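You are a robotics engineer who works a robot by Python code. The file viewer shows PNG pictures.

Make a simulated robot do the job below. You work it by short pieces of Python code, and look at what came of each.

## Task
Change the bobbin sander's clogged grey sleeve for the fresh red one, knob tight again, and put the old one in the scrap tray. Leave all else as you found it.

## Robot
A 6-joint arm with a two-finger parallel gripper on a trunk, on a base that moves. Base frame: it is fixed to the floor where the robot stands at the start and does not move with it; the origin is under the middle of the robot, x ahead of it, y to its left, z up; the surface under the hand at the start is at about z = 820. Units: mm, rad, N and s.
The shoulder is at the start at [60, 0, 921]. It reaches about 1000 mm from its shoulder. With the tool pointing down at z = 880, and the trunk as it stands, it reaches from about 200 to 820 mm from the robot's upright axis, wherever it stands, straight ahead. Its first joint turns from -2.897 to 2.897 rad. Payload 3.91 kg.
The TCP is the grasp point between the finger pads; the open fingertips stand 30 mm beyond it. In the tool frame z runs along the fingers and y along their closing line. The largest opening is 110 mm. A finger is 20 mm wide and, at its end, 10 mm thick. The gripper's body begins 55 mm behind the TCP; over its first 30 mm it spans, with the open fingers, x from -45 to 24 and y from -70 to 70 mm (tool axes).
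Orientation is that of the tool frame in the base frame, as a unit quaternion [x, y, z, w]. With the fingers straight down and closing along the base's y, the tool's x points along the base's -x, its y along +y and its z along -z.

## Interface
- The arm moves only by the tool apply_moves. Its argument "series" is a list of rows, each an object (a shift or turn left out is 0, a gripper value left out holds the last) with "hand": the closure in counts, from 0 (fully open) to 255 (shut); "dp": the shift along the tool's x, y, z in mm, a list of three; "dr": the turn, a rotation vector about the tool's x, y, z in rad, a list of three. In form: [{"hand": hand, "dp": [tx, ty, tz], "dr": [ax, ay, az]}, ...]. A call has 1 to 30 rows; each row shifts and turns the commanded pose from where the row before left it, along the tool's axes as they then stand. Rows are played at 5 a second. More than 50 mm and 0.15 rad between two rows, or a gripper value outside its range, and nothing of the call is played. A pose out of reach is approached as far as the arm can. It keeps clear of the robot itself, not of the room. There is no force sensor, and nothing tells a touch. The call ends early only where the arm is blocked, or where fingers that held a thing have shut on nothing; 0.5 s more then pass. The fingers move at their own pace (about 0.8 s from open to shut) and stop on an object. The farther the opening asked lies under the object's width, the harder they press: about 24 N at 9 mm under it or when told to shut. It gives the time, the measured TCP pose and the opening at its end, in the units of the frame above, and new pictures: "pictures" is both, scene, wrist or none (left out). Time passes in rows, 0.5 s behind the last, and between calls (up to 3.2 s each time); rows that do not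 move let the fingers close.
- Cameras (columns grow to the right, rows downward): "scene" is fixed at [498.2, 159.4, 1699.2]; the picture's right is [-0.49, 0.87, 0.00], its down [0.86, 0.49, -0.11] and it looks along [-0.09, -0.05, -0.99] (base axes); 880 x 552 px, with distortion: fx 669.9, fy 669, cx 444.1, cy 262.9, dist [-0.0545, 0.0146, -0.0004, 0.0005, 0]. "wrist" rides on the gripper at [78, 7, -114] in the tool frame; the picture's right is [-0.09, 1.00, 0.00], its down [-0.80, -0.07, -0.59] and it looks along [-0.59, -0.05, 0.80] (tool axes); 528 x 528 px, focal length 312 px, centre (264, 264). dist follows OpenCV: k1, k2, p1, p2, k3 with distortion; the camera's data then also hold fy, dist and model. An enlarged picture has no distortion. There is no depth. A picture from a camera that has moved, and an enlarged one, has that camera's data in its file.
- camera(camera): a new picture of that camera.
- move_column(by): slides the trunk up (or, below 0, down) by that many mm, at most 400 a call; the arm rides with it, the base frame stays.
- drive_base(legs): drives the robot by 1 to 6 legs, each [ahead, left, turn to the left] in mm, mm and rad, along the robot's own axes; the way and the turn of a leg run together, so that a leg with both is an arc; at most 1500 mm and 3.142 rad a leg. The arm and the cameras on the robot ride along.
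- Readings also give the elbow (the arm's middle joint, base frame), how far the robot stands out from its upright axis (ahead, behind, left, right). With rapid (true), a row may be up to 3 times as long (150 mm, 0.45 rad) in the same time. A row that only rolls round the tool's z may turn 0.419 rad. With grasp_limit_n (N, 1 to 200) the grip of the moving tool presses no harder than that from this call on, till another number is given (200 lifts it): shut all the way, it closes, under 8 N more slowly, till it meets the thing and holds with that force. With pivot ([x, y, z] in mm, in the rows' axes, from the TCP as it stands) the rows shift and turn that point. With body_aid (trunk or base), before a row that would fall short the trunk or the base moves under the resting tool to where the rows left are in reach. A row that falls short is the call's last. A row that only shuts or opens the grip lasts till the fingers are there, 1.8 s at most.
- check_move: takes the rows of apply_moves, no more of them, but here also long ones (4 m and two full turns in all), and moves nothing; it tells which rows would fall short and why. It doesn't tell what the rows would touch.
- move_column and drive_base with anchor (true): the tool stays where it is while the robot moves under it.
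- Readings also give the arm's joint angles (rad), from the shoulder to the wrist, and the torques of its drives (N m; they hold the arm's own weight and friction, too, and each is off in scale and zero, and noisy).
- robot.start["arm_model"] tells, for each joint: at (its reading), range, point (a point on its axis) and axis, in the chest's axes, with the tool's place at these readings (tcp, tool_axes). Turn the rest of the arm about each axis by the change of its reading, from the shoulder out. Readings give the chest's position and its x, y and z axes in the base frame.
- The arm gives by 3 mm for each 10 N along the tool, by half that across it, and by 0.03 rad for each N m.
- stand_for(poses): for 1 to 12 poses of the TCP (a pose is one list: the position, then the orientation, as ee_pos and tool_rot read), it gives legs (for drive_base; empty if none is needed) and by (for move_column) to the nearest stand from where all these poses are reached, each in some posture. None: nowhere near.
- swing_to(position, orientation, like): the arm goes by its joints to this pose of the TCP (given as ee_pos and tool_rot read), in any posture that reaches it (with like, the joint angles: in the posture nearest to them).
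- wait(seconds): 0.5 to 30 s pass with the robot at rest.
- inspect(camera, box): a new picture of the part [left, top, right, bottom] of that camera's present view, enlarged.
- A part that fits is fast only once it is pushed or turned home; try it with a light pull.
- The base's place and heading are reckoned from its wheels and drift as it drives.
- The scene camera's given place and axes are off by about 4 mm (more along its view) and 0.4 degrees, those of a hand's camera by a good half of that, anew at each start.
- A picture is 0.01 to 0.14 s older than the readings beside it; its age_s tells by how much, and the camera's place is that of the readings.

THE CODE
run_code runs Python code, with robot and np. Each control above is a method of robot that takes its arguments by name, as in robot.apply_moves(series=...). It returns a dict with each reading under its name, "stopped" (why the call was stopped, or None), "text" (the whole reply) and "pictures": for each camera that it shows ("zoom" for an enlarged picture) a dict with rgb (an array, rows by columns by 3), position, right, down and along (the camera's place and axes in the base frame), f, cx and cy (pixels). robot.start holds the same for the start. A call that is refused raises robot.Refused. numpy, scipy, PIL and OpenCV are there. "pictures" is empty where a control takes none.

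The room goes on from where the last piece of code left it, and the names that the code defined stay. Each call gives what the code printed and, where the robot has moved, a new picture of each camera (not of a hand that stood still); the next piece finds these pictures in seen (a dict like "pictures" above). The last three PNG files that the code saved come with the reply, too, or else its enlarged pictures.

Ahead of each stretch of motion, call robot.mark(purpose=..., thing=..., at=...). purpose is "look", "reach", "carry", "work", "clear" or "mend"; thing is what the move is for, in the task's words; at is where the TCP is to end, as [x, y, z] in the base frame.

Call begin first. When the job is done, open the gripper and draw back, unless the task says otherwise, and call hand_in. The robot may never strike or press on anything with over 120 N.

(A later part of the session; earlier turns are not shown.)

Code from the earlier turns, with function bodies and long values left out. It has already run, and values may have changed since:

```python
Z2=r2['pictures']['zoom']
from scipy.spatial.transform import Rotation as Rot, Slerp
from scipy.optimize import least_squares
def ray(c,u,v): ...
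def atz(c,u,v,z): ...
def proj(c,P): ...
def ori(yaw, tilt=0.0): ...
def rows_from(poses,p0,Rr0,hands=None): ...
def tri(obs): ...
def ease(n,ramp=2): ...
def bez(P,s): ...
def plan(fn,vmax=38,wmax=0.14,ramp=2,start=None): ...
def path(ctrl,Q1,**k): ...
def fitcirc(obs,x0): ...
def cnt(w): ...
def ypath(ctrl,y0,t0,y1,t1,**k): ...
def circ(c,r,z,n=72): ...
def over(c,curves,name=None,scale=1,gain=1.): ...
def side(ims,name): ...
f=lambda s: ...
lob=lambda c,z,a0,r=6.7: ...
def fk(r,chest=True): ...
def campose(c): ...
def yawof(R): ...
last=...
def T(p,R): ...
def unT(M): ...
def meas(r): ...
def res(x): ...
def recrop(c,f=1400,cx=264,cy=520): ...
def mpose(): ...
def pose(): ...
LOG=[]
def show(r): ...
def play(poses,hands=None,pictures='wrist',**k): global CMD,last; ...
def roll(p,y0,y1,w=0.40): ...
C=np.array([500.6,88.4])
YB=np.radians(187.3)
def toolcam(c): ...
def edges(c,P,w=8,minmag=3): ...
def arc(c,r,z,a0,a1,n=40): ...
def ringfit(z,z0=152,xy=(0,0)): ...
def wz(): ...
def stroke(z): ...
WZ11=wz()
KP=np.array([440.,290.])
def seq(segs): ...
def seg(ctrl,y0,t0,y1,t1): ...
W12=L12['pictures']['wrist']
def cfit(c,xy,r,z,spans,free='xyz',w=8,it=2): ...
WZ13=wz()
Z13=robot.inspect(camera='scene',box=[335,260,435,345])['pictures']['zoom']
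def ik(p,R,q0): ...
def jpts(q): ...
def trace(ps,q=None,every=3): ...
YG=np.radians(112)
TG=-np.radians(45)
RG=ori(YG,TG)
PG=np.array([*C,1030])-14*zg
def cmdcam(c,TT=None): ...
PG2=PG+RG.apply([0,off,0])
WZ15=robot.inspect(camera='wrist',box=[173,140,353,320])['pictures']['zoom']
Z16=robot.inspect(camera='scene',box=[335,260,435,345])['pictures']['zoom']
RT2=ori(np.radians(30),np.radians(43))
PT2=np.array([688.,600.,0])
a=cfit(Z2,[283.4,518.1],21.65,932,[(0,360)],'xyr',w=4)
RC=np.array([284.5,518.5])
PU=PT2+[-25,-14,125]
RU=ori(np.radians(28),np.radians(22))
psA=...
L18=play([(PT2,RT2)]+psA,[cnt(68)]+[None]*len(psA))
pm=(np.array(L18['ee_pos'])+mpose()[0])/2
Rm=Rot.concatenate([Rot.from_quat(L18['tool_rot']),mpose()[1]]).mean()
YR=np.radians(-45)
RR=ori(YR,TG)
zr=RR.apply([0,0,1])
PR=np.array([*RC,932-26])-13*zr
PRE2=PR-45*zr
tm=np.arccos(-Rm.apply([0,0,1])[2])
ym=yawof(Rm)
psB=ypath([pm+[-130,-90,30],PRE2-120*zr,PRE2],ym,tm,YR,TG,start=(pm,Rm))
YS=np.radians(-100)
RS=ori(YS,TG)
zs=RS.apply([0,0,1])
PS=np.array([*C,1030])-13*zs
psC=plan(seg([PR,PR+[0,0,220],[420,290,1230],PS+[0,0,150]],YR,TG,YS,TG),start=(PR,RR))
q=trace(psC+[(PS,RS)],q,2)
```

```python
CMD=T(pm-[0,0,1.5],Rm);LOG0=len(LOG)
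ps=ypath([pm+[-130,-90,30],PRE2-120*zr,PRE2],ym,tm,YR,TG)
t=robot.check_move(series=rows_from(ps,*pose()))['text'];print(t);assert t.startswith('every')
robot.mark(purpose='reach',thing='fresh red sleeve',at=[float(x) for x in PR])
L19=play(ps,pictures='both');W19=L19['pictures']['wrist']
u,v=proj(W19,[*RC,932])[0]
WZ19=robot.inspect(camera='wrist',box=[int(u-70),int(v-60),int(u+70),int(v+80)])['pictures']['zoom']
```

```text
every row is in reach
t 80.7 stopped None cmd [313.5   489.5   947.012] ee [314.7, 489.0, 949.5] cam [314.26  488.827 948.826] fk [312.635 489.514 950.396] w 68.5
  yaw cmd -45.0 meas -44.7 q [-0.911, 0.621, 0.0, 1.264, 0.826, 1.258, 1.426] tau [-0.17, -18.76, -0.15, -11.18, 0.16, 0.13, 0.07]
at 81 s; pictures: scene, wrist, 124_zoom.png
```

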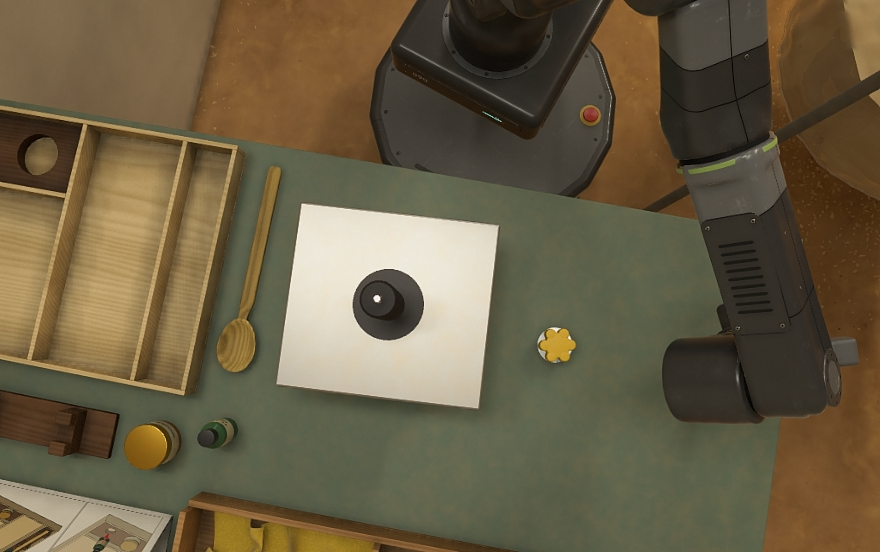

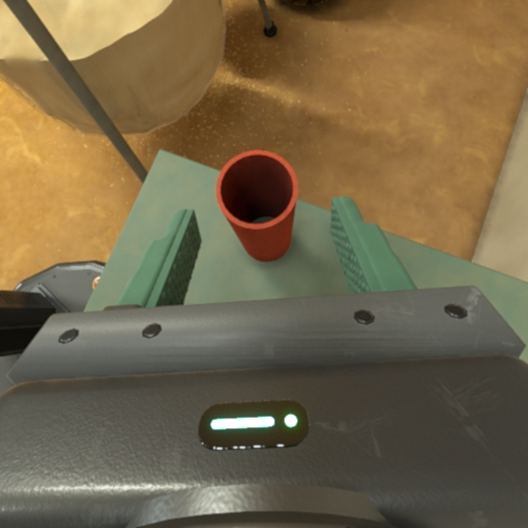

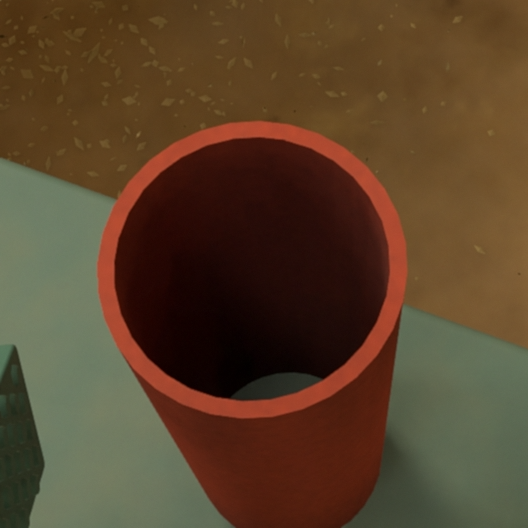

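```python
def ring2(c,u,v,z):
    c0=atz(c,u,v,z);a=cfit(c,c0[:2],21.6,z,[(0,360)],'xyz',w=7,it=3);return a
c=cmdcam(WZ15,T(PG2,RG));a=ring2(c,258,250,1054);ref=RG.inv().apply(a[0][:3]-PG2);print('held grey, tool frame',ref,a)
c=cmdcam(WZ19);a=ring2(c,252,269,928);print(a)
print('rot err',(mpose()[1]*pose()[1].inv()).as_rotvec(),(Rot.from_quat(L19['tool_rot'])*pose()[1].inv()).as_rotvec(),(Rot.from_matrix(fk(L19)[1])*pose()[1].inv()).as_rotvec())
PRn=a[0][:3]-RR.apply(ref);print(PRn,PR);assert np.linalg.norm(PRn-PR)<8
PR=PRn
robot.mark(purpose='reach',thing='fresh red sleeve',at=[float(x) for x in PR])
ps=path([PR],RR,vmax=18,ramp=1)
L20=play(ps+[ps[-1]]*2,[None]*len(ps)+[cnt(56),255])
WZ20=robot.inspect(camera='wrist',box=[193,160,333,300])['pictures']['zoom']
```

```text
held grey, tool frame [15.813 -0.067 -2.192] (array([ 500.953,   88.831, 1052.631,   21.6  ]), 40, 0.03587705084983739)
(array([284.55 , 514.462, 926.789,  21.6  ]), 40, 0.03397893870540791)
rot err [-0.    -0.006  0.001] [-0.    -0.006  0.003] [ 0.001 -0.006 -0.001]
[291.408 507.699 914.058] [291.    512.    915.192]
t 83.0 stopped None cmd [291.408 507.699 914.058] ee [290.4, 507.2, 916.4] cam [293.357 507.09  916.508] fk [290.311 507.572 918.103] w 41.3
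  yaw cmd -45.0 meas -44.9 q [-0.963, 0.663, 0.0, 1.295, 0.852, 1.175, 1.403] tau [0.85, -18.24, -0.11, -8.84, -0.04, 0.35, -0.04]
at 83 s; pictures: scene, wrist, 129_zoom.png
```

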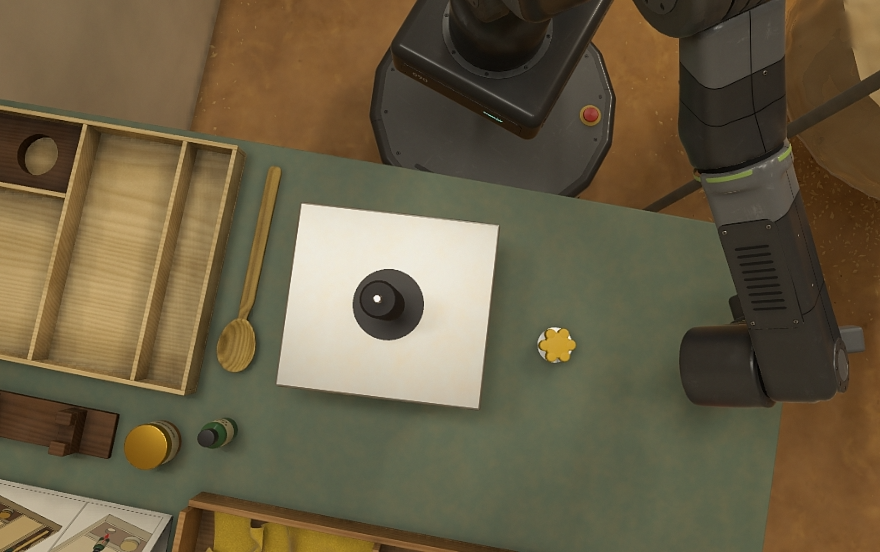

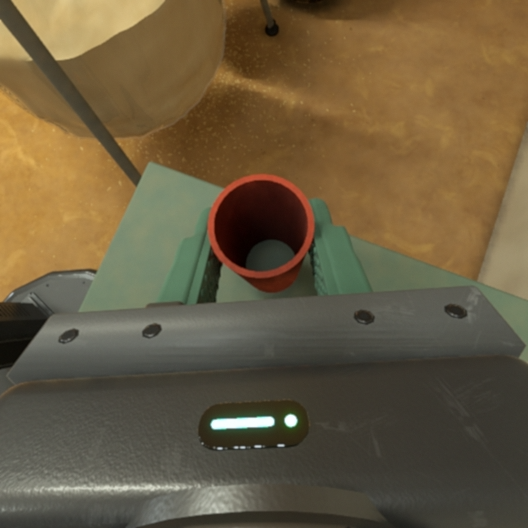

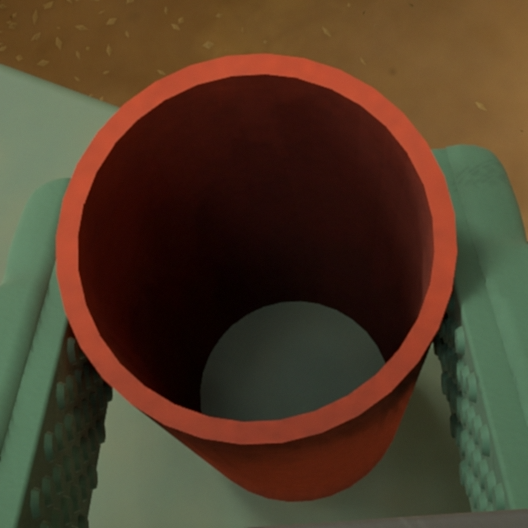

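```python
p,R=pose();CMD=T(p+[0.3,-0.3,1],Rot.from_rotvec([0,-0.005,0.001])*R)
PS=np.array([*C,1054.5])-RS.apply(ref);print(PS)
p=pose()[0];HOV=PS+[0,0,137]
ps=ypath([p+[0,0,220],[420,290,1230],HOV+[0,15,25],HOV],YR,TG,YS,TG,ramp=3,vmax=42)
t=robot.check_move(series=rows_from(ps,*pose()))['text'];print(len(ps),t);assert t.startswith('every')
robot.mark(purpose='carry',thing='fresh red sleeve onto the drum',at=[float(x) for x in PS])
L21=play(ps,pictures='both')
WZ21=robot.inspect(camera='wrist',box=[193,160,333,300])['pictures']['zoom']
WZ21b=robot.inspect(camera='wrist',box=[226,215,314,303])['pictures']['zoom']
Z21=robot.inspect(camera='scene',box=[325,255,435,345])['pictures']['zoom']
```

```text
[ 498.993   78.903 1041.768]
19 every row is in reach
t 87.9 stopped None cmd [ 498.993   78.903 1178.768] ee [501.3, 76.9, 1179.2] cam [ 501.408   77.34  1177.563] fk [ 498.922   77.624 1179.567] w 41.3
  yaw cmd -100.0 meas -99.9 q [0.049, 0.223, 0.0, 1.162, 0.784, 1.618, 1.789] tau [-0.5, -10.94, -0.5, -11.46, 0.12, -0.18, 0.1]
at 88 s; pictures: scene, wrist, 134_zoom.png, 135_zoom.png, 136_zoom.png
```

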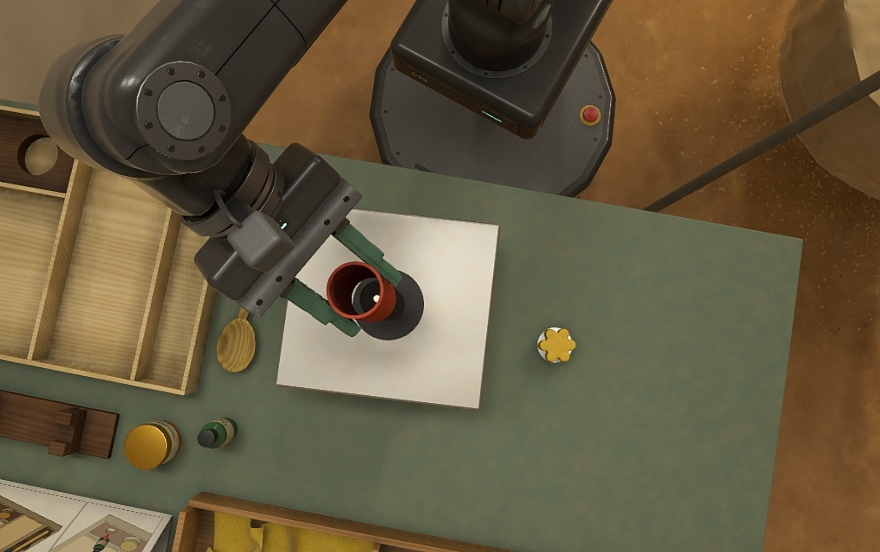

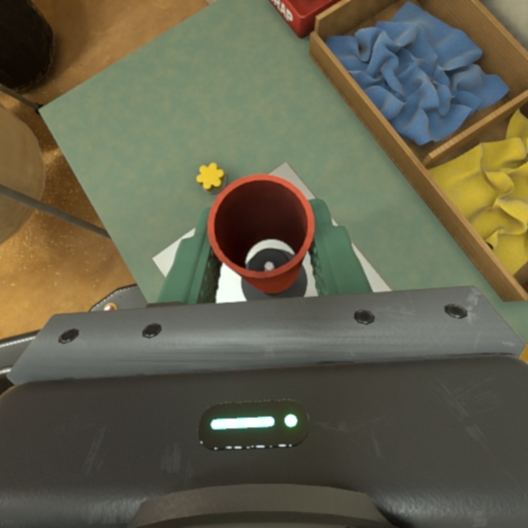

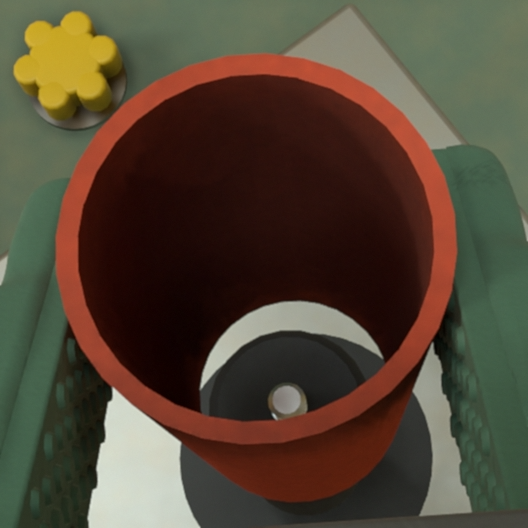

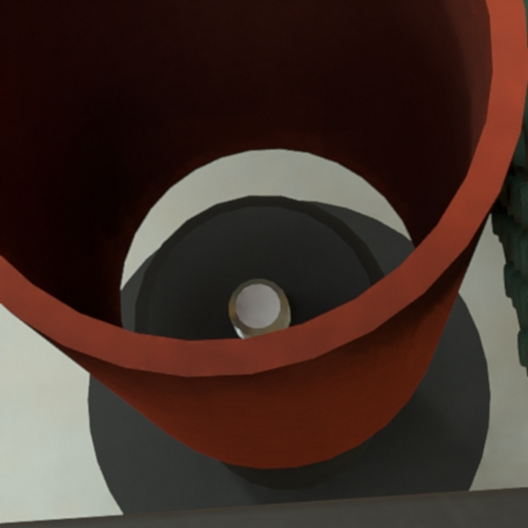

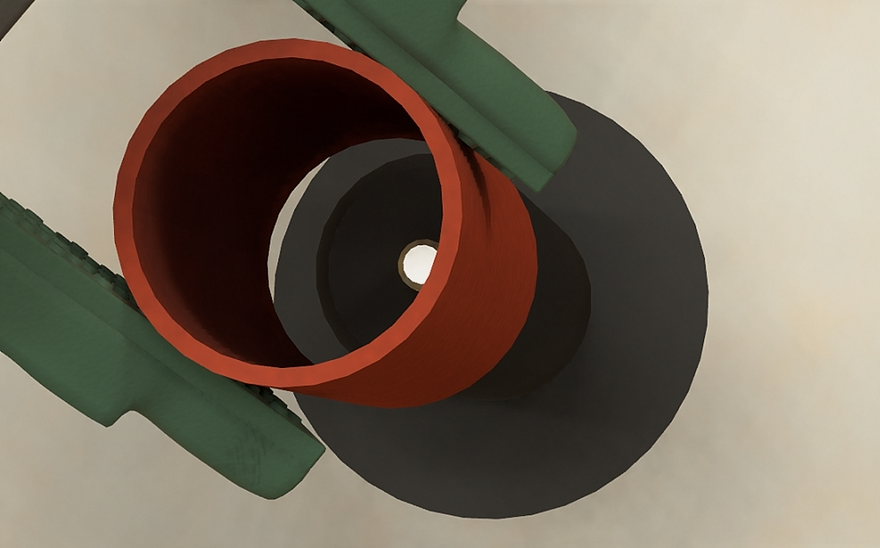

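```python
def ang(c,uv,cen,z): p=atz(c,*uv,z);return np.degrees(np.arctan2(p[1]-cen[1],p[0]-cen[0]))
def span(c,a,m,b,cen,z):
    am=ang(c,m,cen,z);f=lambda uv:am+(ang(c,uv,cen,z)-am+180)%360-180;return (f(a),f(b))
def bfit(c,cen,z,si,so):
    x=np.array(cen[:2],float)
    for w in (14,6,4):
        Ei=edges(c,arc(x,19.23,z,*span(c,*si,x,z)),w);Eo=edges(c,arc(x,21.6,z,*span(c,*so,x,z)),w)
        s=least_squares(lambda y:[np.linalg.norm(atz(c,u,v,z)[:2]-y)-r for E,r in ((Ei,19.23),(Eo,21.6)) for u,v in E],x,loss='soft_l1',f_scale=.1);x=s.x
    return x,np.median(np.abs(s.fun))
st=ring2(Z21,288,213,1194);print('scene top',st)
zb=st[0][2]-112;sb=bfit(Z21,atz(Z21,395,265,zb),zb,[(322,165),(268,260),(278,315)],[(510,185),(530,315),(385,407)]);print('scene bottom',sb,zb)
print('scene drum',cfit(Z16,[500.24,88],16,1058,[(0,360)],'xyr',w=4),cfit(Z16,[500.24,88],18.7,1053,[(-170,-10)],'xr',w=6),cfit(Z16,[500.16,88.29],18.7,946,[(40,140)],'r',w=6),cfit(Z21,[500.16,88.29],40.2,946,[(-20,140)],'xy',w=6))
c=cmdcam(WZ21);wt=ring2(c,257,249,1191);print('wrist top',wt)
c=cmdcam(WZ21b);zw=wt[0][2]-112;wb=bfit(c,atz(c,272,300,zw),zw,[(122,285),(272,149),(408,238)],[(190,440),(300,466),(410,398)]);print('wrist bottom',wb,zw)
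zd=zw-(zb-1058);print('wrist stud',atz(c,258,306,zd+14),'drum flat',cfit(c,atz(c,258,306,zd+14)[:2],16,zd,[(0,160)],'xy',w=5),'ring',cfit(cmdcam(WZ21),C,40.2,zd-112,[(-40,10),(150,200)],'xy',w=12))
print('rot err',(mpose()[1]*pose()[1].inv()).as_rotvec(),(Rot.from_quat(last['tool_rot'])*pose()[1].inv()).as_rotvec())
```

```text
scene top (array([ 502.469,   84.574, 1196.202,   21.6  ]), 40, 0.02463204962482557)
scene bottom (array([502.306,  86.092]), np.float64(0.03303283498676812)) 1084.2015757325091
scene drum (array([ 500.245,   88.002, 1058.   ,   16.015]), 40, 0.03154226404431615) (array([ 500.24 ,   88.   , 1053.   ,   18.591]), 40, 0.04440732076487208) (array([500.16 ,  88.29 , 946.   ,  18.584]), 35, 0.043675285307870126) (array([500.072,  88.415, 946.   ,  40.2  ]), 40, 0.036644154617480496)
wrist top (array([ 500.471,   88.02 , 1191.547,   21.6  ]), 40, 0.02802296451102393)
wrist bottom (array([500.512,  87.973]), np.float64(0.032580536145067285)) 1079.5473624999456
wrist stud [ 498.491   89.152 1067.346] drum flat (array([ 498.429,   89.42 , 1053.346,   16.   ]), 33, 0.031939479615200383) ring (array([498.514,  88.933, 941.346,  40.2  ]), 74, 0.13982135122597228)
rot err [0.007 0.002 0.005] [0.004 0.003 0.003]
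at 88 s; pictures: none, as the robot has not moved
```

```python
B=np.array([500.51,87.97,1079.5]);E_=Rot.from_rotvec([0.007,0.001,0]);p,R=pose()
CMD=T(B+E_.apply(p-B),E_*R)
H2=HOV+[-2.05,1.55,0]
ps=[(H2+[0,0,-z],RS) for z in (5,13,20,26,32,38,42)]
robot.mark(purpose='carry',thing='fresh red sleeve onto the drum',at=[float(x) for x in H2+[0,0,-138]])
L22=play(ps,pictures='both')
WZ22=robot.inspect(camera='wrist',box=[193,160,333,300])['pictures']['zoom']
Z22=robot.inspect(camera='scene',box=[325,255,435,345])['pictures']['zoom']
print(ring2(cmdcam(WZ22),257,249,1149.5))
```

```text
t 89.8 stopped None cmd [ 496.943   80.453 1136.768] ee [497.7, 80.1, 1136.6] cam [ 498.125   80.449 1136.19 ] fk [ 496.494   80.258 1137.109] w 41.3
  yaw cmd -100.0 meas -100.3 q [0.037, 0.225, 0.0, 1.272, 0.77, 1.524, 1.726] tau [0.23, -10.59, -0.2, -11.65, 0.01, 0.26, 0.13]
(array([ 498.428,   89.556, 1149.517,   21.6  ]), 40, 0.02813776355664821)
at 90 s; pictures: scene, wrist, 141_zoom.png, 142_zoom.png
```

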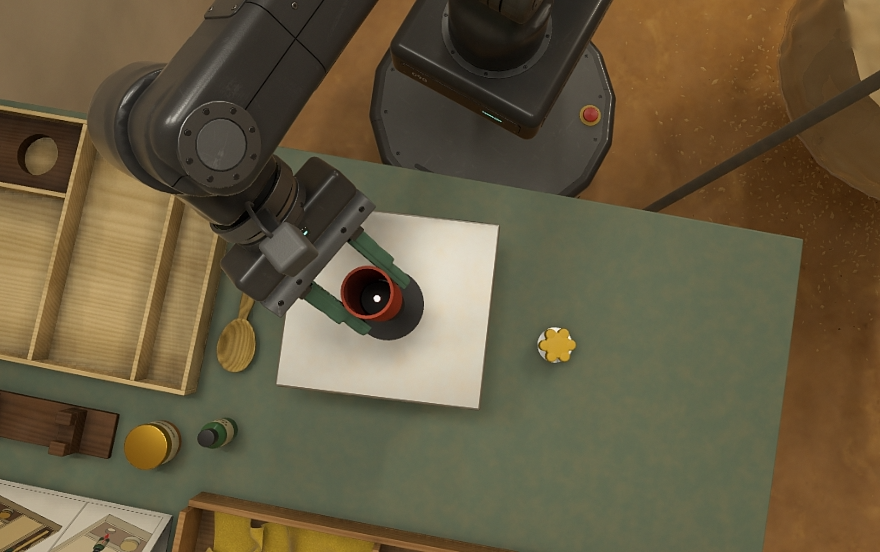

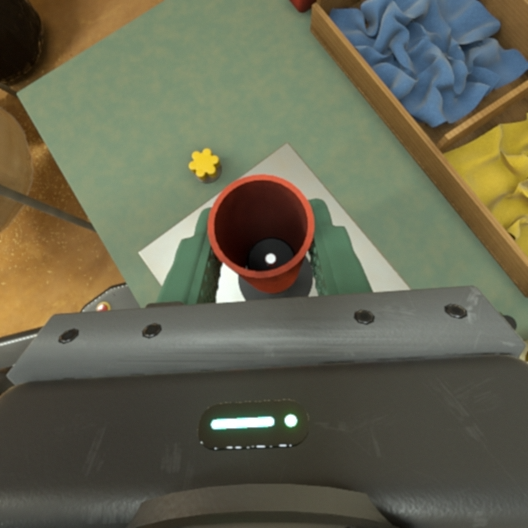

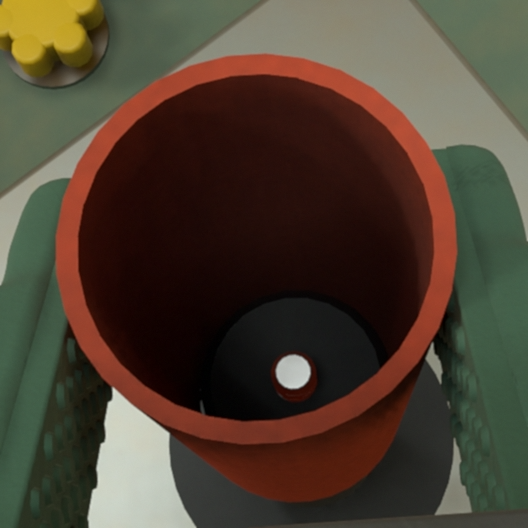

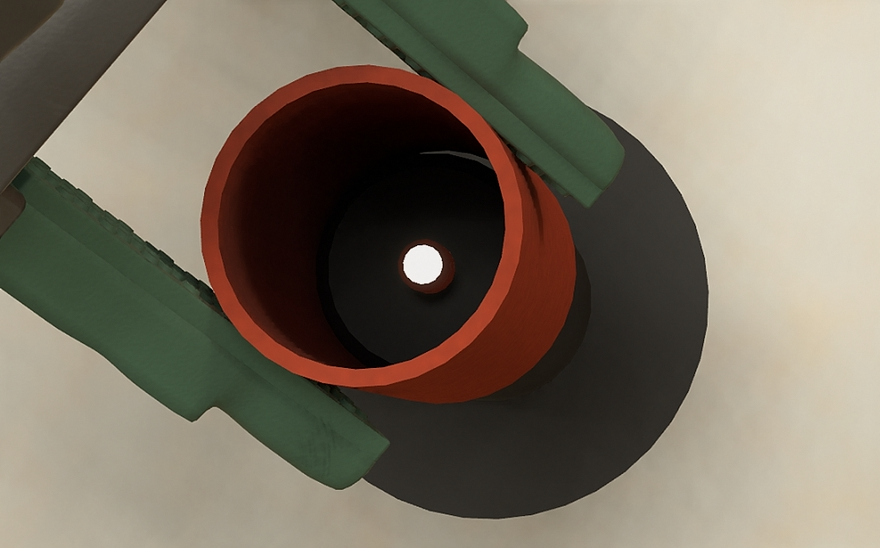

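```python
print(ring2(Z22,362,226,1154))
H3=H2+[0.4,0,0]
ps=[(H3+[0,0,-z],RS) for z in (49,61,76,91,106,119,129,135,139,141.5)]
robot.mark(purpose='work',thing='fresh red sleeve (slide home)',at=[float(x) for x in H3+[0,0,-138]])
L23=play(ps,pictures='both')
WZ23=robot.inspect(camera='wrist',box=[193,160,333,300])['pictures']['zoom']
Z23=robot.inspect(camera='scene',box=[335,260,435,345])['pictures']['zoom']
print('red',ring2(Z23,397,252,1058),'grey was',ring2(Z13,397,252,1058))
```

```text
(array([ 499.443,   87.904, 1154.389,   21.6  ]), 40, 0.032841165028376196)
t 91.9 stopped None cmd [ 497.343   80.453 1037.268] ee [497.9, 79.8, 1042.8] cam [ 499.098   79.11  1042.255] fk [ 496.551   79.636 1042.422] w 41.3
  yaw cmd -100.0 meas -100.3 q [0.042, 0.295, 0.0, 1.457, 0.798, 1.346, 1.539] tau [0.24, -6.57, -0.68, -5.78, -1.07, 0.54, -0.08]
red (array([ 499.606,   87.418, 1058.389,   21.6  ]), 40, 0.017536900155544544) grey was (array([ 500.24 ,   87.941, 1058.423,   21.6  ]), 40, 0.02951859853955341)
at 92 s; pictures: scene, wrist, 146_zoom.png, 147_zoom.png
```

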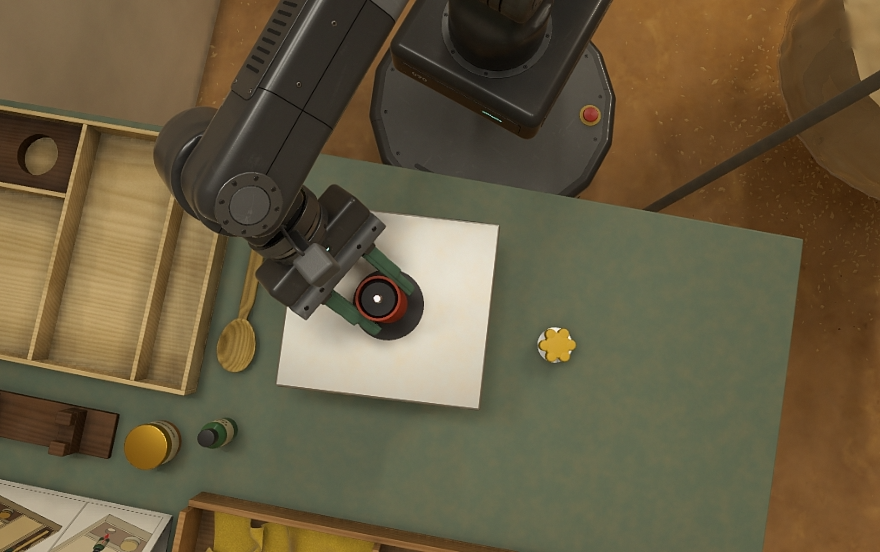

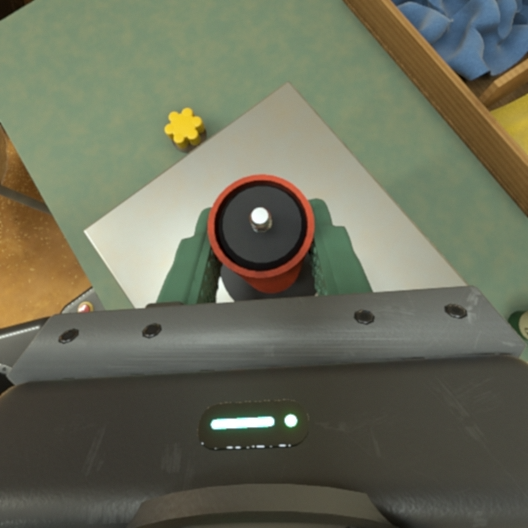

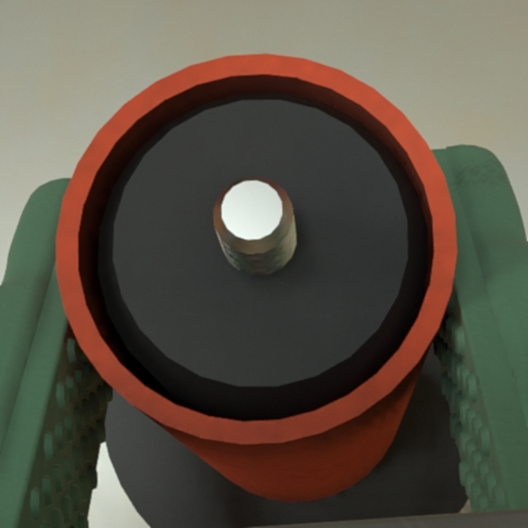

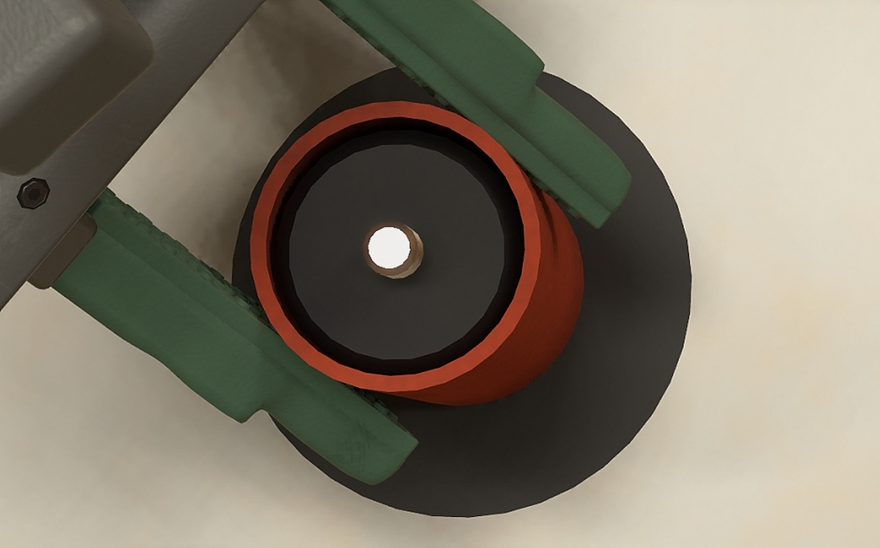

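```python
p,R=pose();CMD=T(p+[1.2,0,-1.2],R);p=pose()[0]+[0,0,4]
YK2=np.radians(60);KH=np.array([*KP,895.])
p1=p-42*zs
ps=plan(seq([seg([p,p1],YS,TG,YS,TG),seg([p1,p1+[-8,-40,110],[450,230,1260],[*KP,1100],KH],YS,TG,YK2,0)]),wmax=0.147,vmax=42)
trace(ps,None,2)
# clearance of the hand's corners from the spindle and the sander's table
HP=np.array([[x,y,30] for x in(-10,10) for y in(-44,-34,34,44)]+[[x,y,-55] for x in(-45,0,24) for y in(-70,-35,0,35,70)]+[[95,7,-110]])
def clear(ps):
    m1=m2=1e9
    for (a,A),(b,Bq) in zip(ps[:-1],ps[1:]):
        for s in (0,.33,.66,1):
            P=(1-s)*(a+A.apply(HP))+s*(b+Bq.apply(HP))
            m1=min(m1,np.hypot(np.maximum(np.linalg.norm(P[:,:2]-C,axis=1)-22,0),np.maximum(P[:,2]-1072,0)).min())
            m2=min(m2,np.hypot(np.maximum((P[:,:2]-[480.6,203.3])@[-0.39,0.92],0),np.maximum(P[:,2]-946,0)).min())
    return m1,m2
print(len(ps),clear(ps))
full=[(p,RS),(p,RS)]+ps
print(robot.check_move(series=rows_from(full,*pose()))['text'])
```

```text
0 [ 497.   71. 1050.] [0.06 0.29 1.44 0.8  1.38 1.53] dq 0.03 err 0.0  elb [ 135.   -5. 1347.] wr [ 472.  -72. 1195.]
2 [ 491.   47. 1091.] [0.1  0.3  1.31 0.74 1.59 1.5 ] dq 0.14 err 0.0  elb [ 137.   -8. 1347.] wr [ 486.  -92. 1241.]
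4 [ 486.   57. 1129.] [0.03 0.33 1.14 0.66 1.82 1.41] dq 0.10 err 0.0  elb [ 151.   -3. 1344.] wr [ 516.  -67. 1290.]
6 [ 478.   84. 1157.] [-0.08  0.36  1.02  0.58  1.97  1.31] dq 0.07 err 0.0  elb [ 162.    9. 1342.] wr [ 535.  -15. 1327.]
7 [ 474.  102. 1166.] [-0.15  0.37  0.97  0.53  2.03  1.25] dq 0.07 err 0.0 BAD elb [ 166.   17. 1340.] wr [ 540.   17. 1341.]
8 [ 470.  121. 1172.] [-0.22  0.38  0.94  0.48  2.07  1.17] dq 0.07 err 0.0 BAD elb [ 170.   26. 1339.] wr [ 542.   52. 1351.]
9 [ 466.  142. 1174.] [-0.3   0.39  0.92  0.43  2.09  1.1 ] dq 0.08 err 0.0 BAD elb [ 173.   35. 1338.] wr [ 541.   87. 1356.]
10 [ 462.  162. 1172.] [-0.37  0.41  0.91  0.38  2.09  1.01] dq 0.09 err 0.0 BAD elb [ 174.   45. 1336.] wr [ 538.  122. 1358.]
11 [ 458.  183. 1165.] [-0.44  0.42  0.91  0.32  2.08  0.91] dq 0.10 err 0.0 BAD elb [ 175.   55. 1335.] wr [ 532.  156. 1355.]
12 [ 455.  202. 1155.] [-0.51  0.42  0.93  0.26  2.05  0.81] dq 0.10 err 0.0 BAD elb [ 174.   64. 1334.] wr [ 524.  187. 1347.]
14 [ 449.  237. 1122.] [-0.62  0.44  1.    0.15  1.93  0.59] dq 0.11 err 0.0  elb [ 171.   80. 1332.] wr [ 505.  241. 1319.]
16 [ 444.  263. 1073.] [-0.71  0.45  1.13  0.07  1.75  0.37] dq 0.11 err 0.0  elb [ 167.   92. 1330.] wr [ 482.  277. 1274.]
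18 [ 442.  281. 1010.] [-0.76  0.47  1.28  0.02  1.51  0.13] dq 0.13 err 0.0  elb [ 167.  103. 1328.] wr [ 461.  295. 1213.]
20 [440. 289. 935.] [-0.79  0.51  1.44 -0.    1.23 -0.12] dq 0.14 err 0.0  elb [ 176.  118. 1321.] wr [ 445.  295. 1140.]
22 [440. 290. 895.] [-0.79  0.55  1.52  0.    1.08 -0.26] dq 0.05 err 0.0  elb [ 187.  128. 1315.] wr [ 440.  290. 1100.]
23 (np.float64(8.729529863713427), np.float64(25.627751835470406))
would fall short: row 10, 11, 12 (row 10: joint 5 at its end (1 is at the shoulder); short by 5.0 mm and 0.035 rad; another posture of the arm reaches the last pose; with body_aid the robot looks for a place from which the rows are in reach)
at 92 s; pictures: scene, wrist
```

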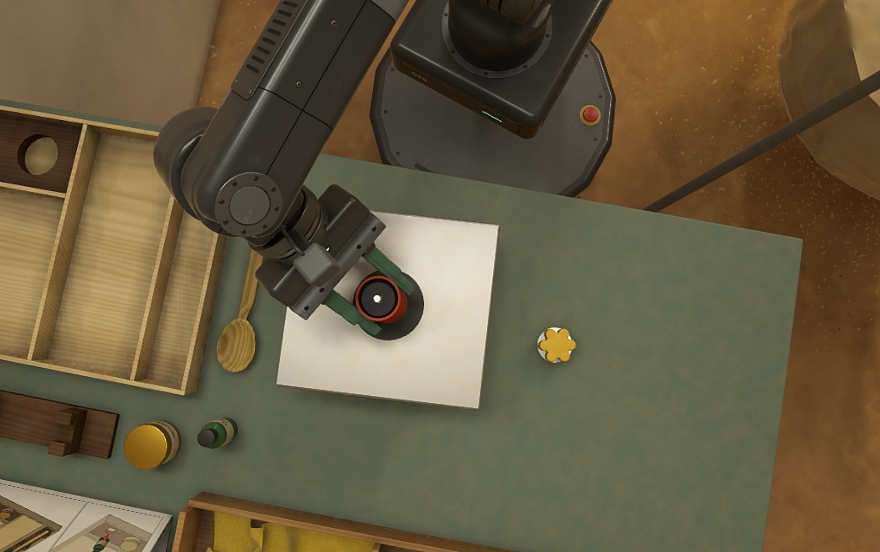

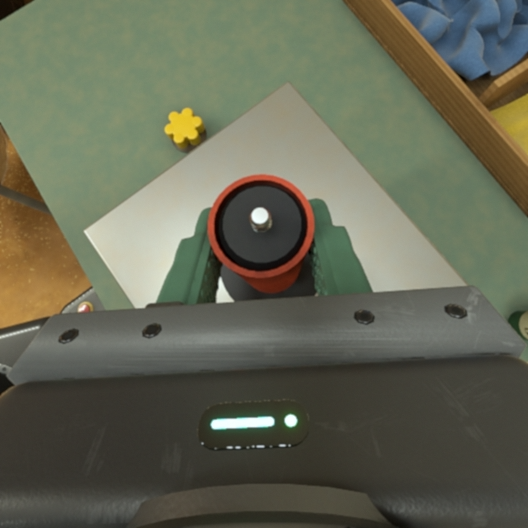

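```python
ctrl=[p1,p1+[-8,-40,130],[450,230,1230],[*KP,1100],KH]
ps=plan(seq([seg([p,p1],YS,TG,YS,TG),lambda s:(bez(ctrl,s),ori(YS+(YK2-YS)*s,TG*(1-s)**2.5))]),wmax=0.147,vmax=42)
trace(ps,None,30);cl=clear(ps[2:]);print(len(ps),clear(ps),cl)
full=[(p,RS),(p,RS)]+ps
t=robot.check_move(series=rows_from(full,*pose()))['text'];print(t);assert t.startswith('every') and min(cl)>12
robot.mark(purpose='clear',thing='fresh red sleeve',at=[float(x) for x in p])
play(full[:2],[None,cnt(68)],pictures='none')
robot.mark(purpose='reach',thing='knob',at=[*KP,859])
L24=play(ps,pictures='both');WZ24=robot.inspect(camera='wrist',box=[200,130,326,256])['pictures']['zoom']
Z24=robot.inspect(camera='scene',box=[335,260,435,345])['pictures']['zoom'];print(ring2(Z24,397,250,1058))
```

```text
0 [ 497.   71. 1050.] [0.06 0.29 1.44 0.8  1.38 1.53] dq 0.03 err 0.0  elb [ 135.   -5. 1347.] wr [ 472.  -72. 1195.]
23 [440. 290. 895.] [-0.79  0.55  1.52  0.    1.08 -0.26] dq 0.05 err 0.0  elb [ 187.  128. 1315.] wr [ 440.  290. 1100.]
24 (np.float64(9.532852052245689), np.float64(25.627751835470406)) (np.float64(9.532852052245689), np.float64(25.627751835470406))
every row is in reach
Traceback (most recent call last):
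  File "code41", line 5, in <module>
    t=robot.check_move(series=rows_from(full,*pose()))['text'];print(t);assert t.startswith('every') and min(cl)>12
                                                                               ^^^^^^^^^^^^^^^^^^^^^^^^^^^^^^^^^^^^
AssertionError
at 92 s; pictures: scene, wrist
```

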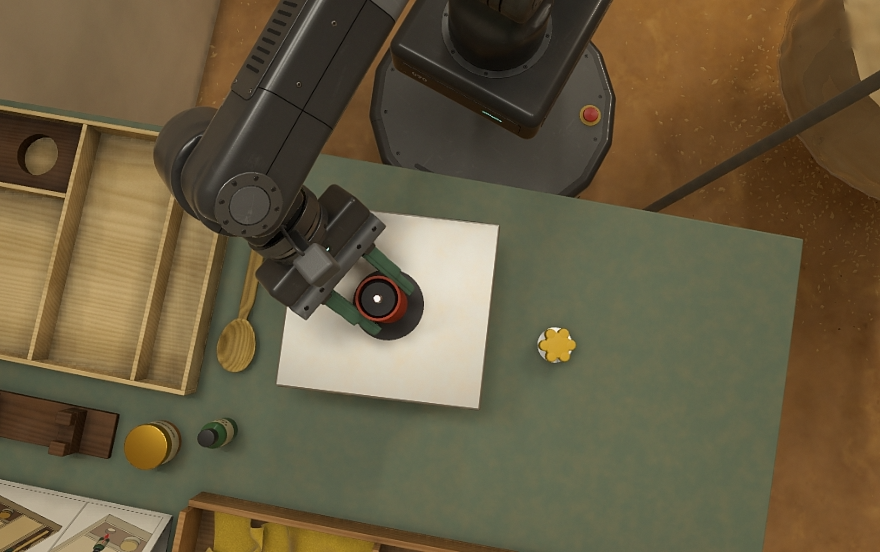

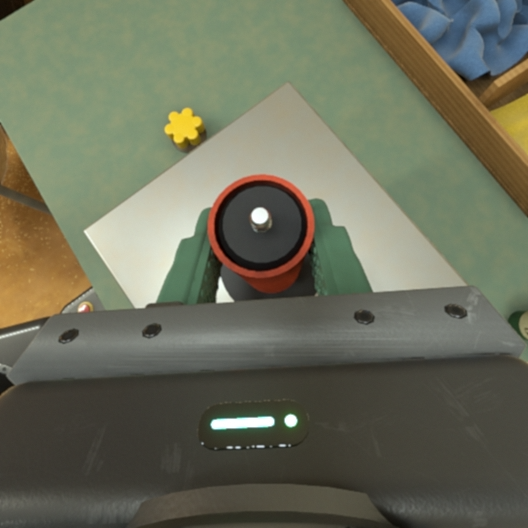

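```python
p1=p-45*zs+[0,0,28]
ctrl=[p1,p1+[-8,-35,100],[450,230,1230],[*KP,1100],KH]
ps=plan(seq([seg([p,p1],YS,TG,YS,TG),lambda s:(bez(ctrl,s),ori(YS+(YK2-YS)*s,TG*(1-s)**2.5))]),wmax=0.147,vmax=42)
trace(ps,None,30);cl=clear(ps[2:]);print(len(ps),clear(ps),cl)
full=[(p,RS),(p,RS)]+ps
t=robot.check_move(series=rows_from(full,*pose()))['text'];print(t);assert t.startswith('every') and min(cl)>12
robot.mark(purpose='clear',thing='fresh red sleeve',at=[float(x) for x in p])
play(full[:2],[None,cnt(68)],pictures='none')
robot.mark(purpose='reach',thing='knob',at=[*KP,859])
L24=play(ps,pictures='both');WZ24=robot.inspect(camera='wrist',box=[200,130,326,256])['pictures']['zoom']
Z24=robot.inspect(camera='scene',box=[335,260,435,345])['pictures']['zoom'];print(ring2(Z24,397,250,1058))
```

```text
0 [ 497.   74. 1052.] [0.06 0.29 1.43 0.8  1.38 1.54] dq 0.03 err 0.0  elb [ 134.   -4. 1348.] wr [ 472.  -69. 1197.]
23 [440. 290. 895.] [-0.79  0.55  1.52  0.    1.08 -0.26] dq 0.05 err 0.0  elb [ 187.  128. 1315.] wr [ 440.  290. 1100.]
24 (np.float64(11.084375224229866), np.float64(25.627751835470406)) (np.float64(21.054700659581275), np.float64(25.627751835470406))
every row is in reach
t 92.8 stopped None cmd [ 498.543   80.453 1040.068] ee [497.9, 79.5, 1042.2] cam [ 497.163   79.283 1041.277] fk [ 495.895   80.063 1041.732] w 67.9
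  yaw cmd -100.0 meas -100.0 q [0.042, 0.295, 0.0, 1.457, 0.798, 1.351, 1.534] tau [-0.01, -11.82, -0.3, -11.02, 0.16, 0.13, 0.0]
t 98.8 stopped None cmd [440. 290. 895.] ee [440.6, 288.1, 897.8] cam [441.382 287.055 895.857] fk [438.253 287.997 898.311] w 67.9
  yaw cmd 60.0 meas 60.1 q [-0.785, 0.538, 0.0, 1.522, -0.002, 1.086, -0.262] tau [0.58, -16.09, -0.5, -9.66, -0.79, 0.04, -0.11]
(array([ 499.661,   87.653, 1058.415,   21.6  ]), 40, 0.01852587179423537)
at 99 s; pictures: scene, wrist, 158_zoom.png, 159_zoom.png
```

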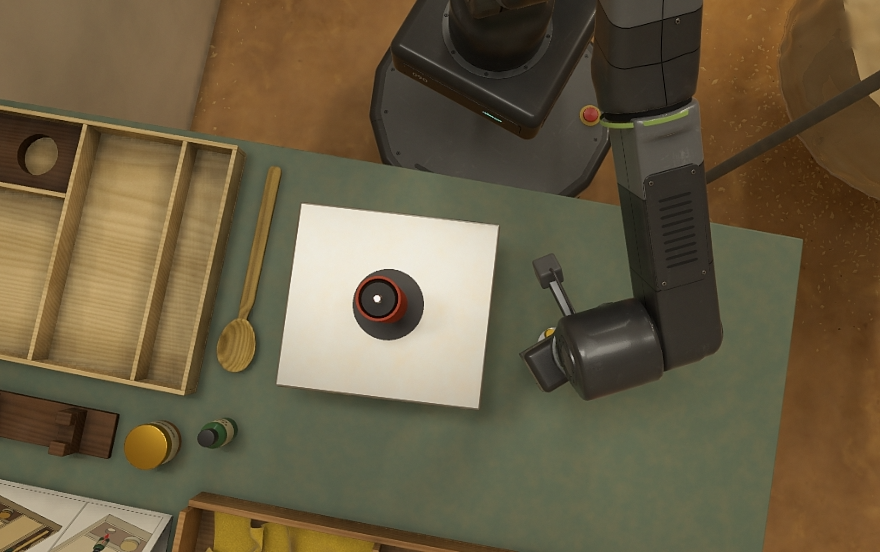

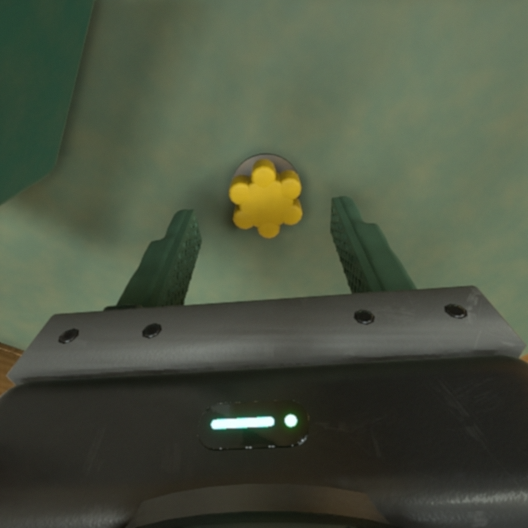

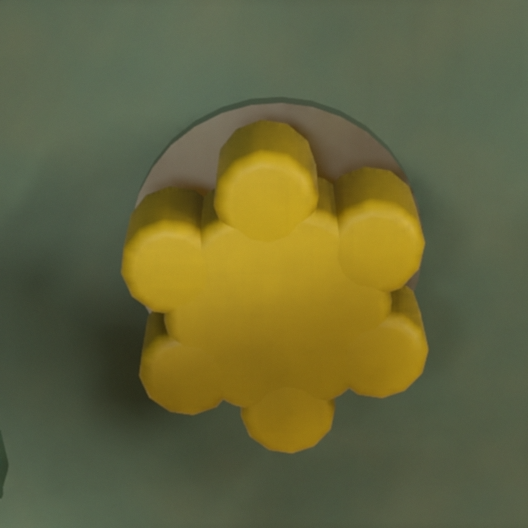

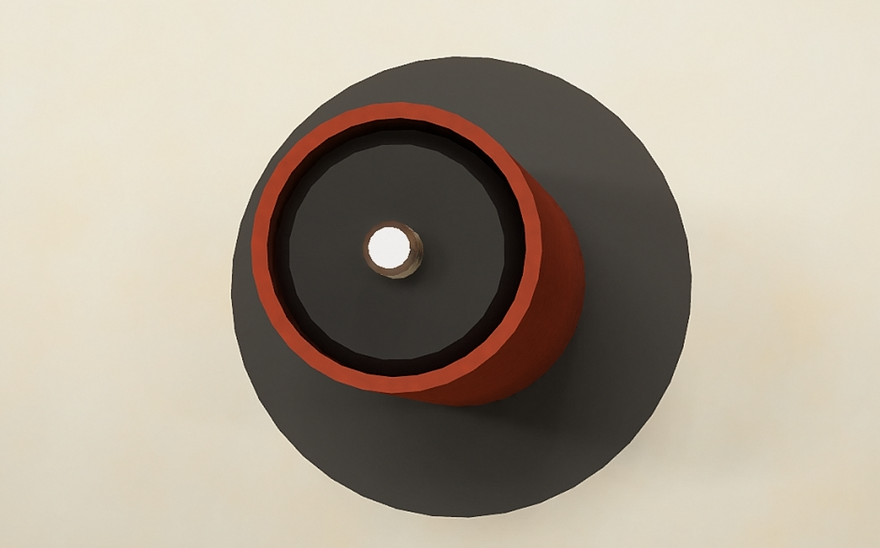

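```python
a0=cfit(toolcam(WZ13),[0,0],22.4,41,[(-60,60)],'xy',w=5);a1=cfit(toolcam(WZ24),[-1,2],22.4,76.7,[(-60,60)],'xy',w=8,it=3);print(a0,a1)
for (u0,u1,z) in [((253,167),(268,120),28),((279,490),(291,453),17)]: print(atz(toolcam(WZ13),*u0,z),atz(toolcam(WZ24),*u1,z+35.7))
print('rot err',(mpose()[1]*pose()[1].inv()).as_rotvec(),(Rot.from_quat(last['tool_rot'])*pose()[1].inv()).as_rotvec())
d=np.mean([atz(toolcam(WZ24),*u1,z+35.7)-atz(toolcam(WZ13),*u0,z) for (u0,u1,z) in [((253,167),(268,120),28),((279,490),(291,453),17)]],0)[:2]
d=(d+a1[0][:2]-a0[0][:2])/2;dw=ori(YK2).apply([*d,0]);print(d,dw);assert np.linalg.norm(dw)<4
p,R=pose();CMD=T(p-dw,R)
KG=np.array([*KP,858.5])
ps=path([KG],ori(YK2),vmax=16,ramp=1)
robot.mark(purpose='reach',thing='knob',at=[float(x) for x in KG])
L25=play(ps+[ps[-1]]*3,[None]*len(ps)+[cnt(56),None,255]);WZ25=wz()
print(cfit(toolcam(WZ25),[0,0],22.4,40,[(-60,60)],'xy',w=5))
```

```text
(array([-0.656, -0.125, 41.   , 22.4  ]), 40, 0.03858535061898394) (array([-2.701,  1.462, 76.7  , 22.4  ]), 34, 0.1022869143044769)
[23.671  0.131 28.   ] [20.78   1.787 63.7  ]
[-22.176  -0.217  17.   ] [-25.202   1.2    52.7  ]
rot err [-0.008  0.003  0.002] [-0.005  0.004  0.   ]
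[-2.502  1.561] [-0.101  2.947  0.   ]
t 101.7 stopped None cmd [440.  290.  858.5] ee [439.6, 291.5, 860.3] cam [439.986 290.366 860.716] fk [437.493 291.314 860.996] w 40.7
  yaw cmd 60.0 meas 60.0 q [-0.791, 0.597, 0.0, 1.555, -0.002, 0.997, -0.257] tau [0.84, -16.63, -0.32, -8.61, -0.82, -0.09, 0.05]
(array([-0.144,  0.006, 40.   , 22.4  ]), 40, 0.07305073693368769)
at 102 s; pictures: scene, wrist, 164_zoom.png
```

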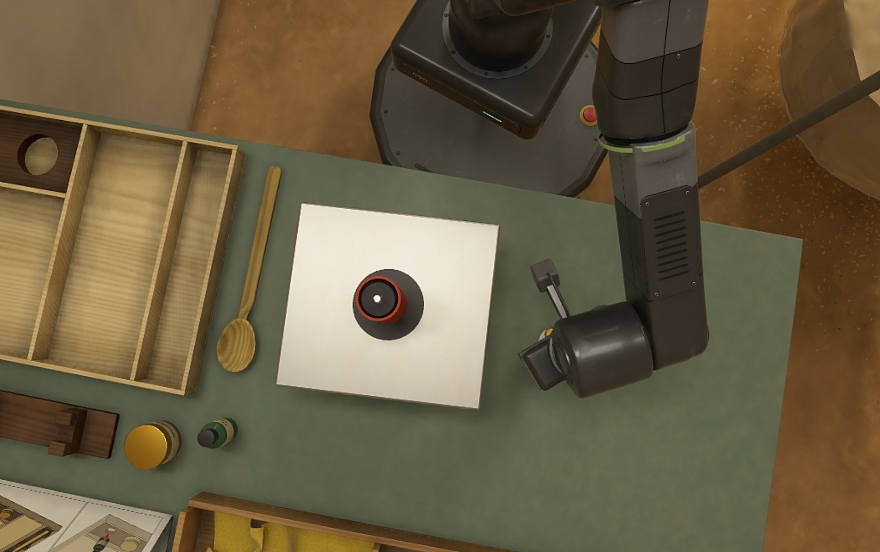

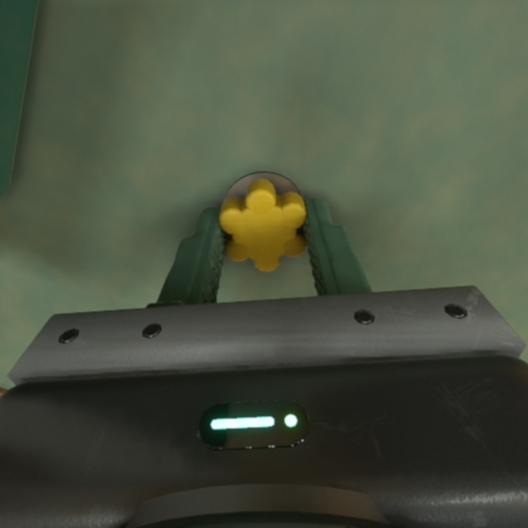

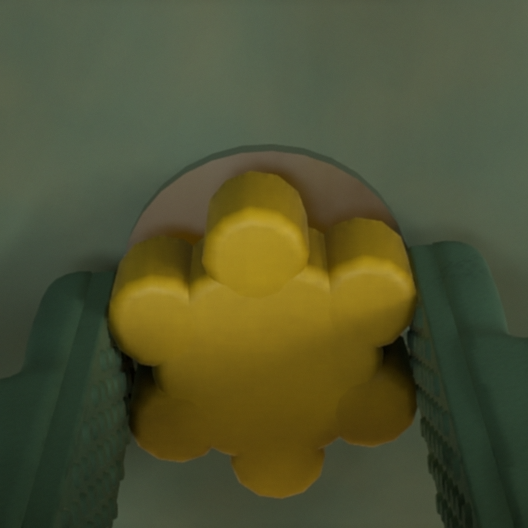

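```python
p,R=pose();CMD=T(p,Rot.from_rotvec([-0.0055,0.003,0.001])*R)
KV=np.array([*C,1123.])
ps=ypath([p+[0,0,220],[455,240,1190],KV+[-3,12,45],KV],YK2,0,YB,0,wmax=0.147,vmax=42)
trace(ps,None,4)
t=robot.check_move(series=rows_from(ps,*pose()))['text'];print(len(ps),t,clear(ps));assert t.startswith('every')
robot.mark(purpose='carry',thing='knob onto the spindle',at=[*C,1102])
L26=play(ps,pictures='both')
WZ26=robot.inspect(camera='wrist',box=[203,80,323,200])['pictures']['zoom']
c=toolcam(WZ26)
print('ring',ringfit(WZ26,175),'ref',ringfit(WZ11,160))
print('ring full',cfit(c,[0,0],39.2,175,[(-125,125)],'xyz',w=10,it=3))
```

```text
0 [440. 290. 872.] [-0.79  0.58  1.54 -0.    1.03 -0.29] dq 0.04 err 0.0  elb [ 196.  138. 1308.] wr [ 441.  291. 1077.]
4 [ 445.  274. 1021.] [-0.76  0.4   1.34 -0.    1.4  -0.78] dq 0.16 err 0.0  elb [ 148.   85. 1336.] wr [ 445.  275. 1226.]
8 [ 462.  217. 1127.] [-0.64  0.32  1.14 -0.    1.67 -1.48] dq 0.18 err 0.0  elb [ 131.   54. 1345.] wr [ 462.  217. 1332.]
12 [ 486.  138. 1153.] [-0.46  0.3   1.1  -0.    1.74 -2.23] dq 0.19 err 0.0  elb [ 131.   36. 1347.] wr [ 486.  138. 1358.]
16 [ 500.   90. 1127.] [-0.34  0.31  1.17  0.    1.67 -2.88] dq 0.11 err 0.0  elb [ 136.   28. 1346.] wr [ 500.   90. 1332.]
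17 [ 501.   88. 1123.] [-0.34  0.31  1.18  0.    1.66 -2.93] dq 0.05 err 0.0  elb [ 137.   28. 1346.] wr [ 501.   88. 1328.]
18 every row is in reach (np.float64(24.932629766895765), np.float64(26.328461995907013))
t 105.9 stopped None cmd [ 500.6   88.4 1123. ] ee [499.2, 88.5, 1124.1] cam [ 500.82    88.137 1123.364] fk [ 497.989   89.033 1123.3  ] w 40.7
  yaw cmd -172.7 meas -172.8 q [-0.344, 0.302, 0.0, 1.182, 0.0, 1.66, -2.923] tau [0.04, -12.53, -0.38, -12.05, -0.88, 0.03, 0.03]
ring [  0.503  -0.385 174.594] ref [ -0.651  -1.146 159.654]
ring full (array([  0.567,  -0.372, 174.565,  39.2  ]), 40, 0.03958020248910543)
at 106 s; pictures: scene, wrist, 169_zoom.png
```

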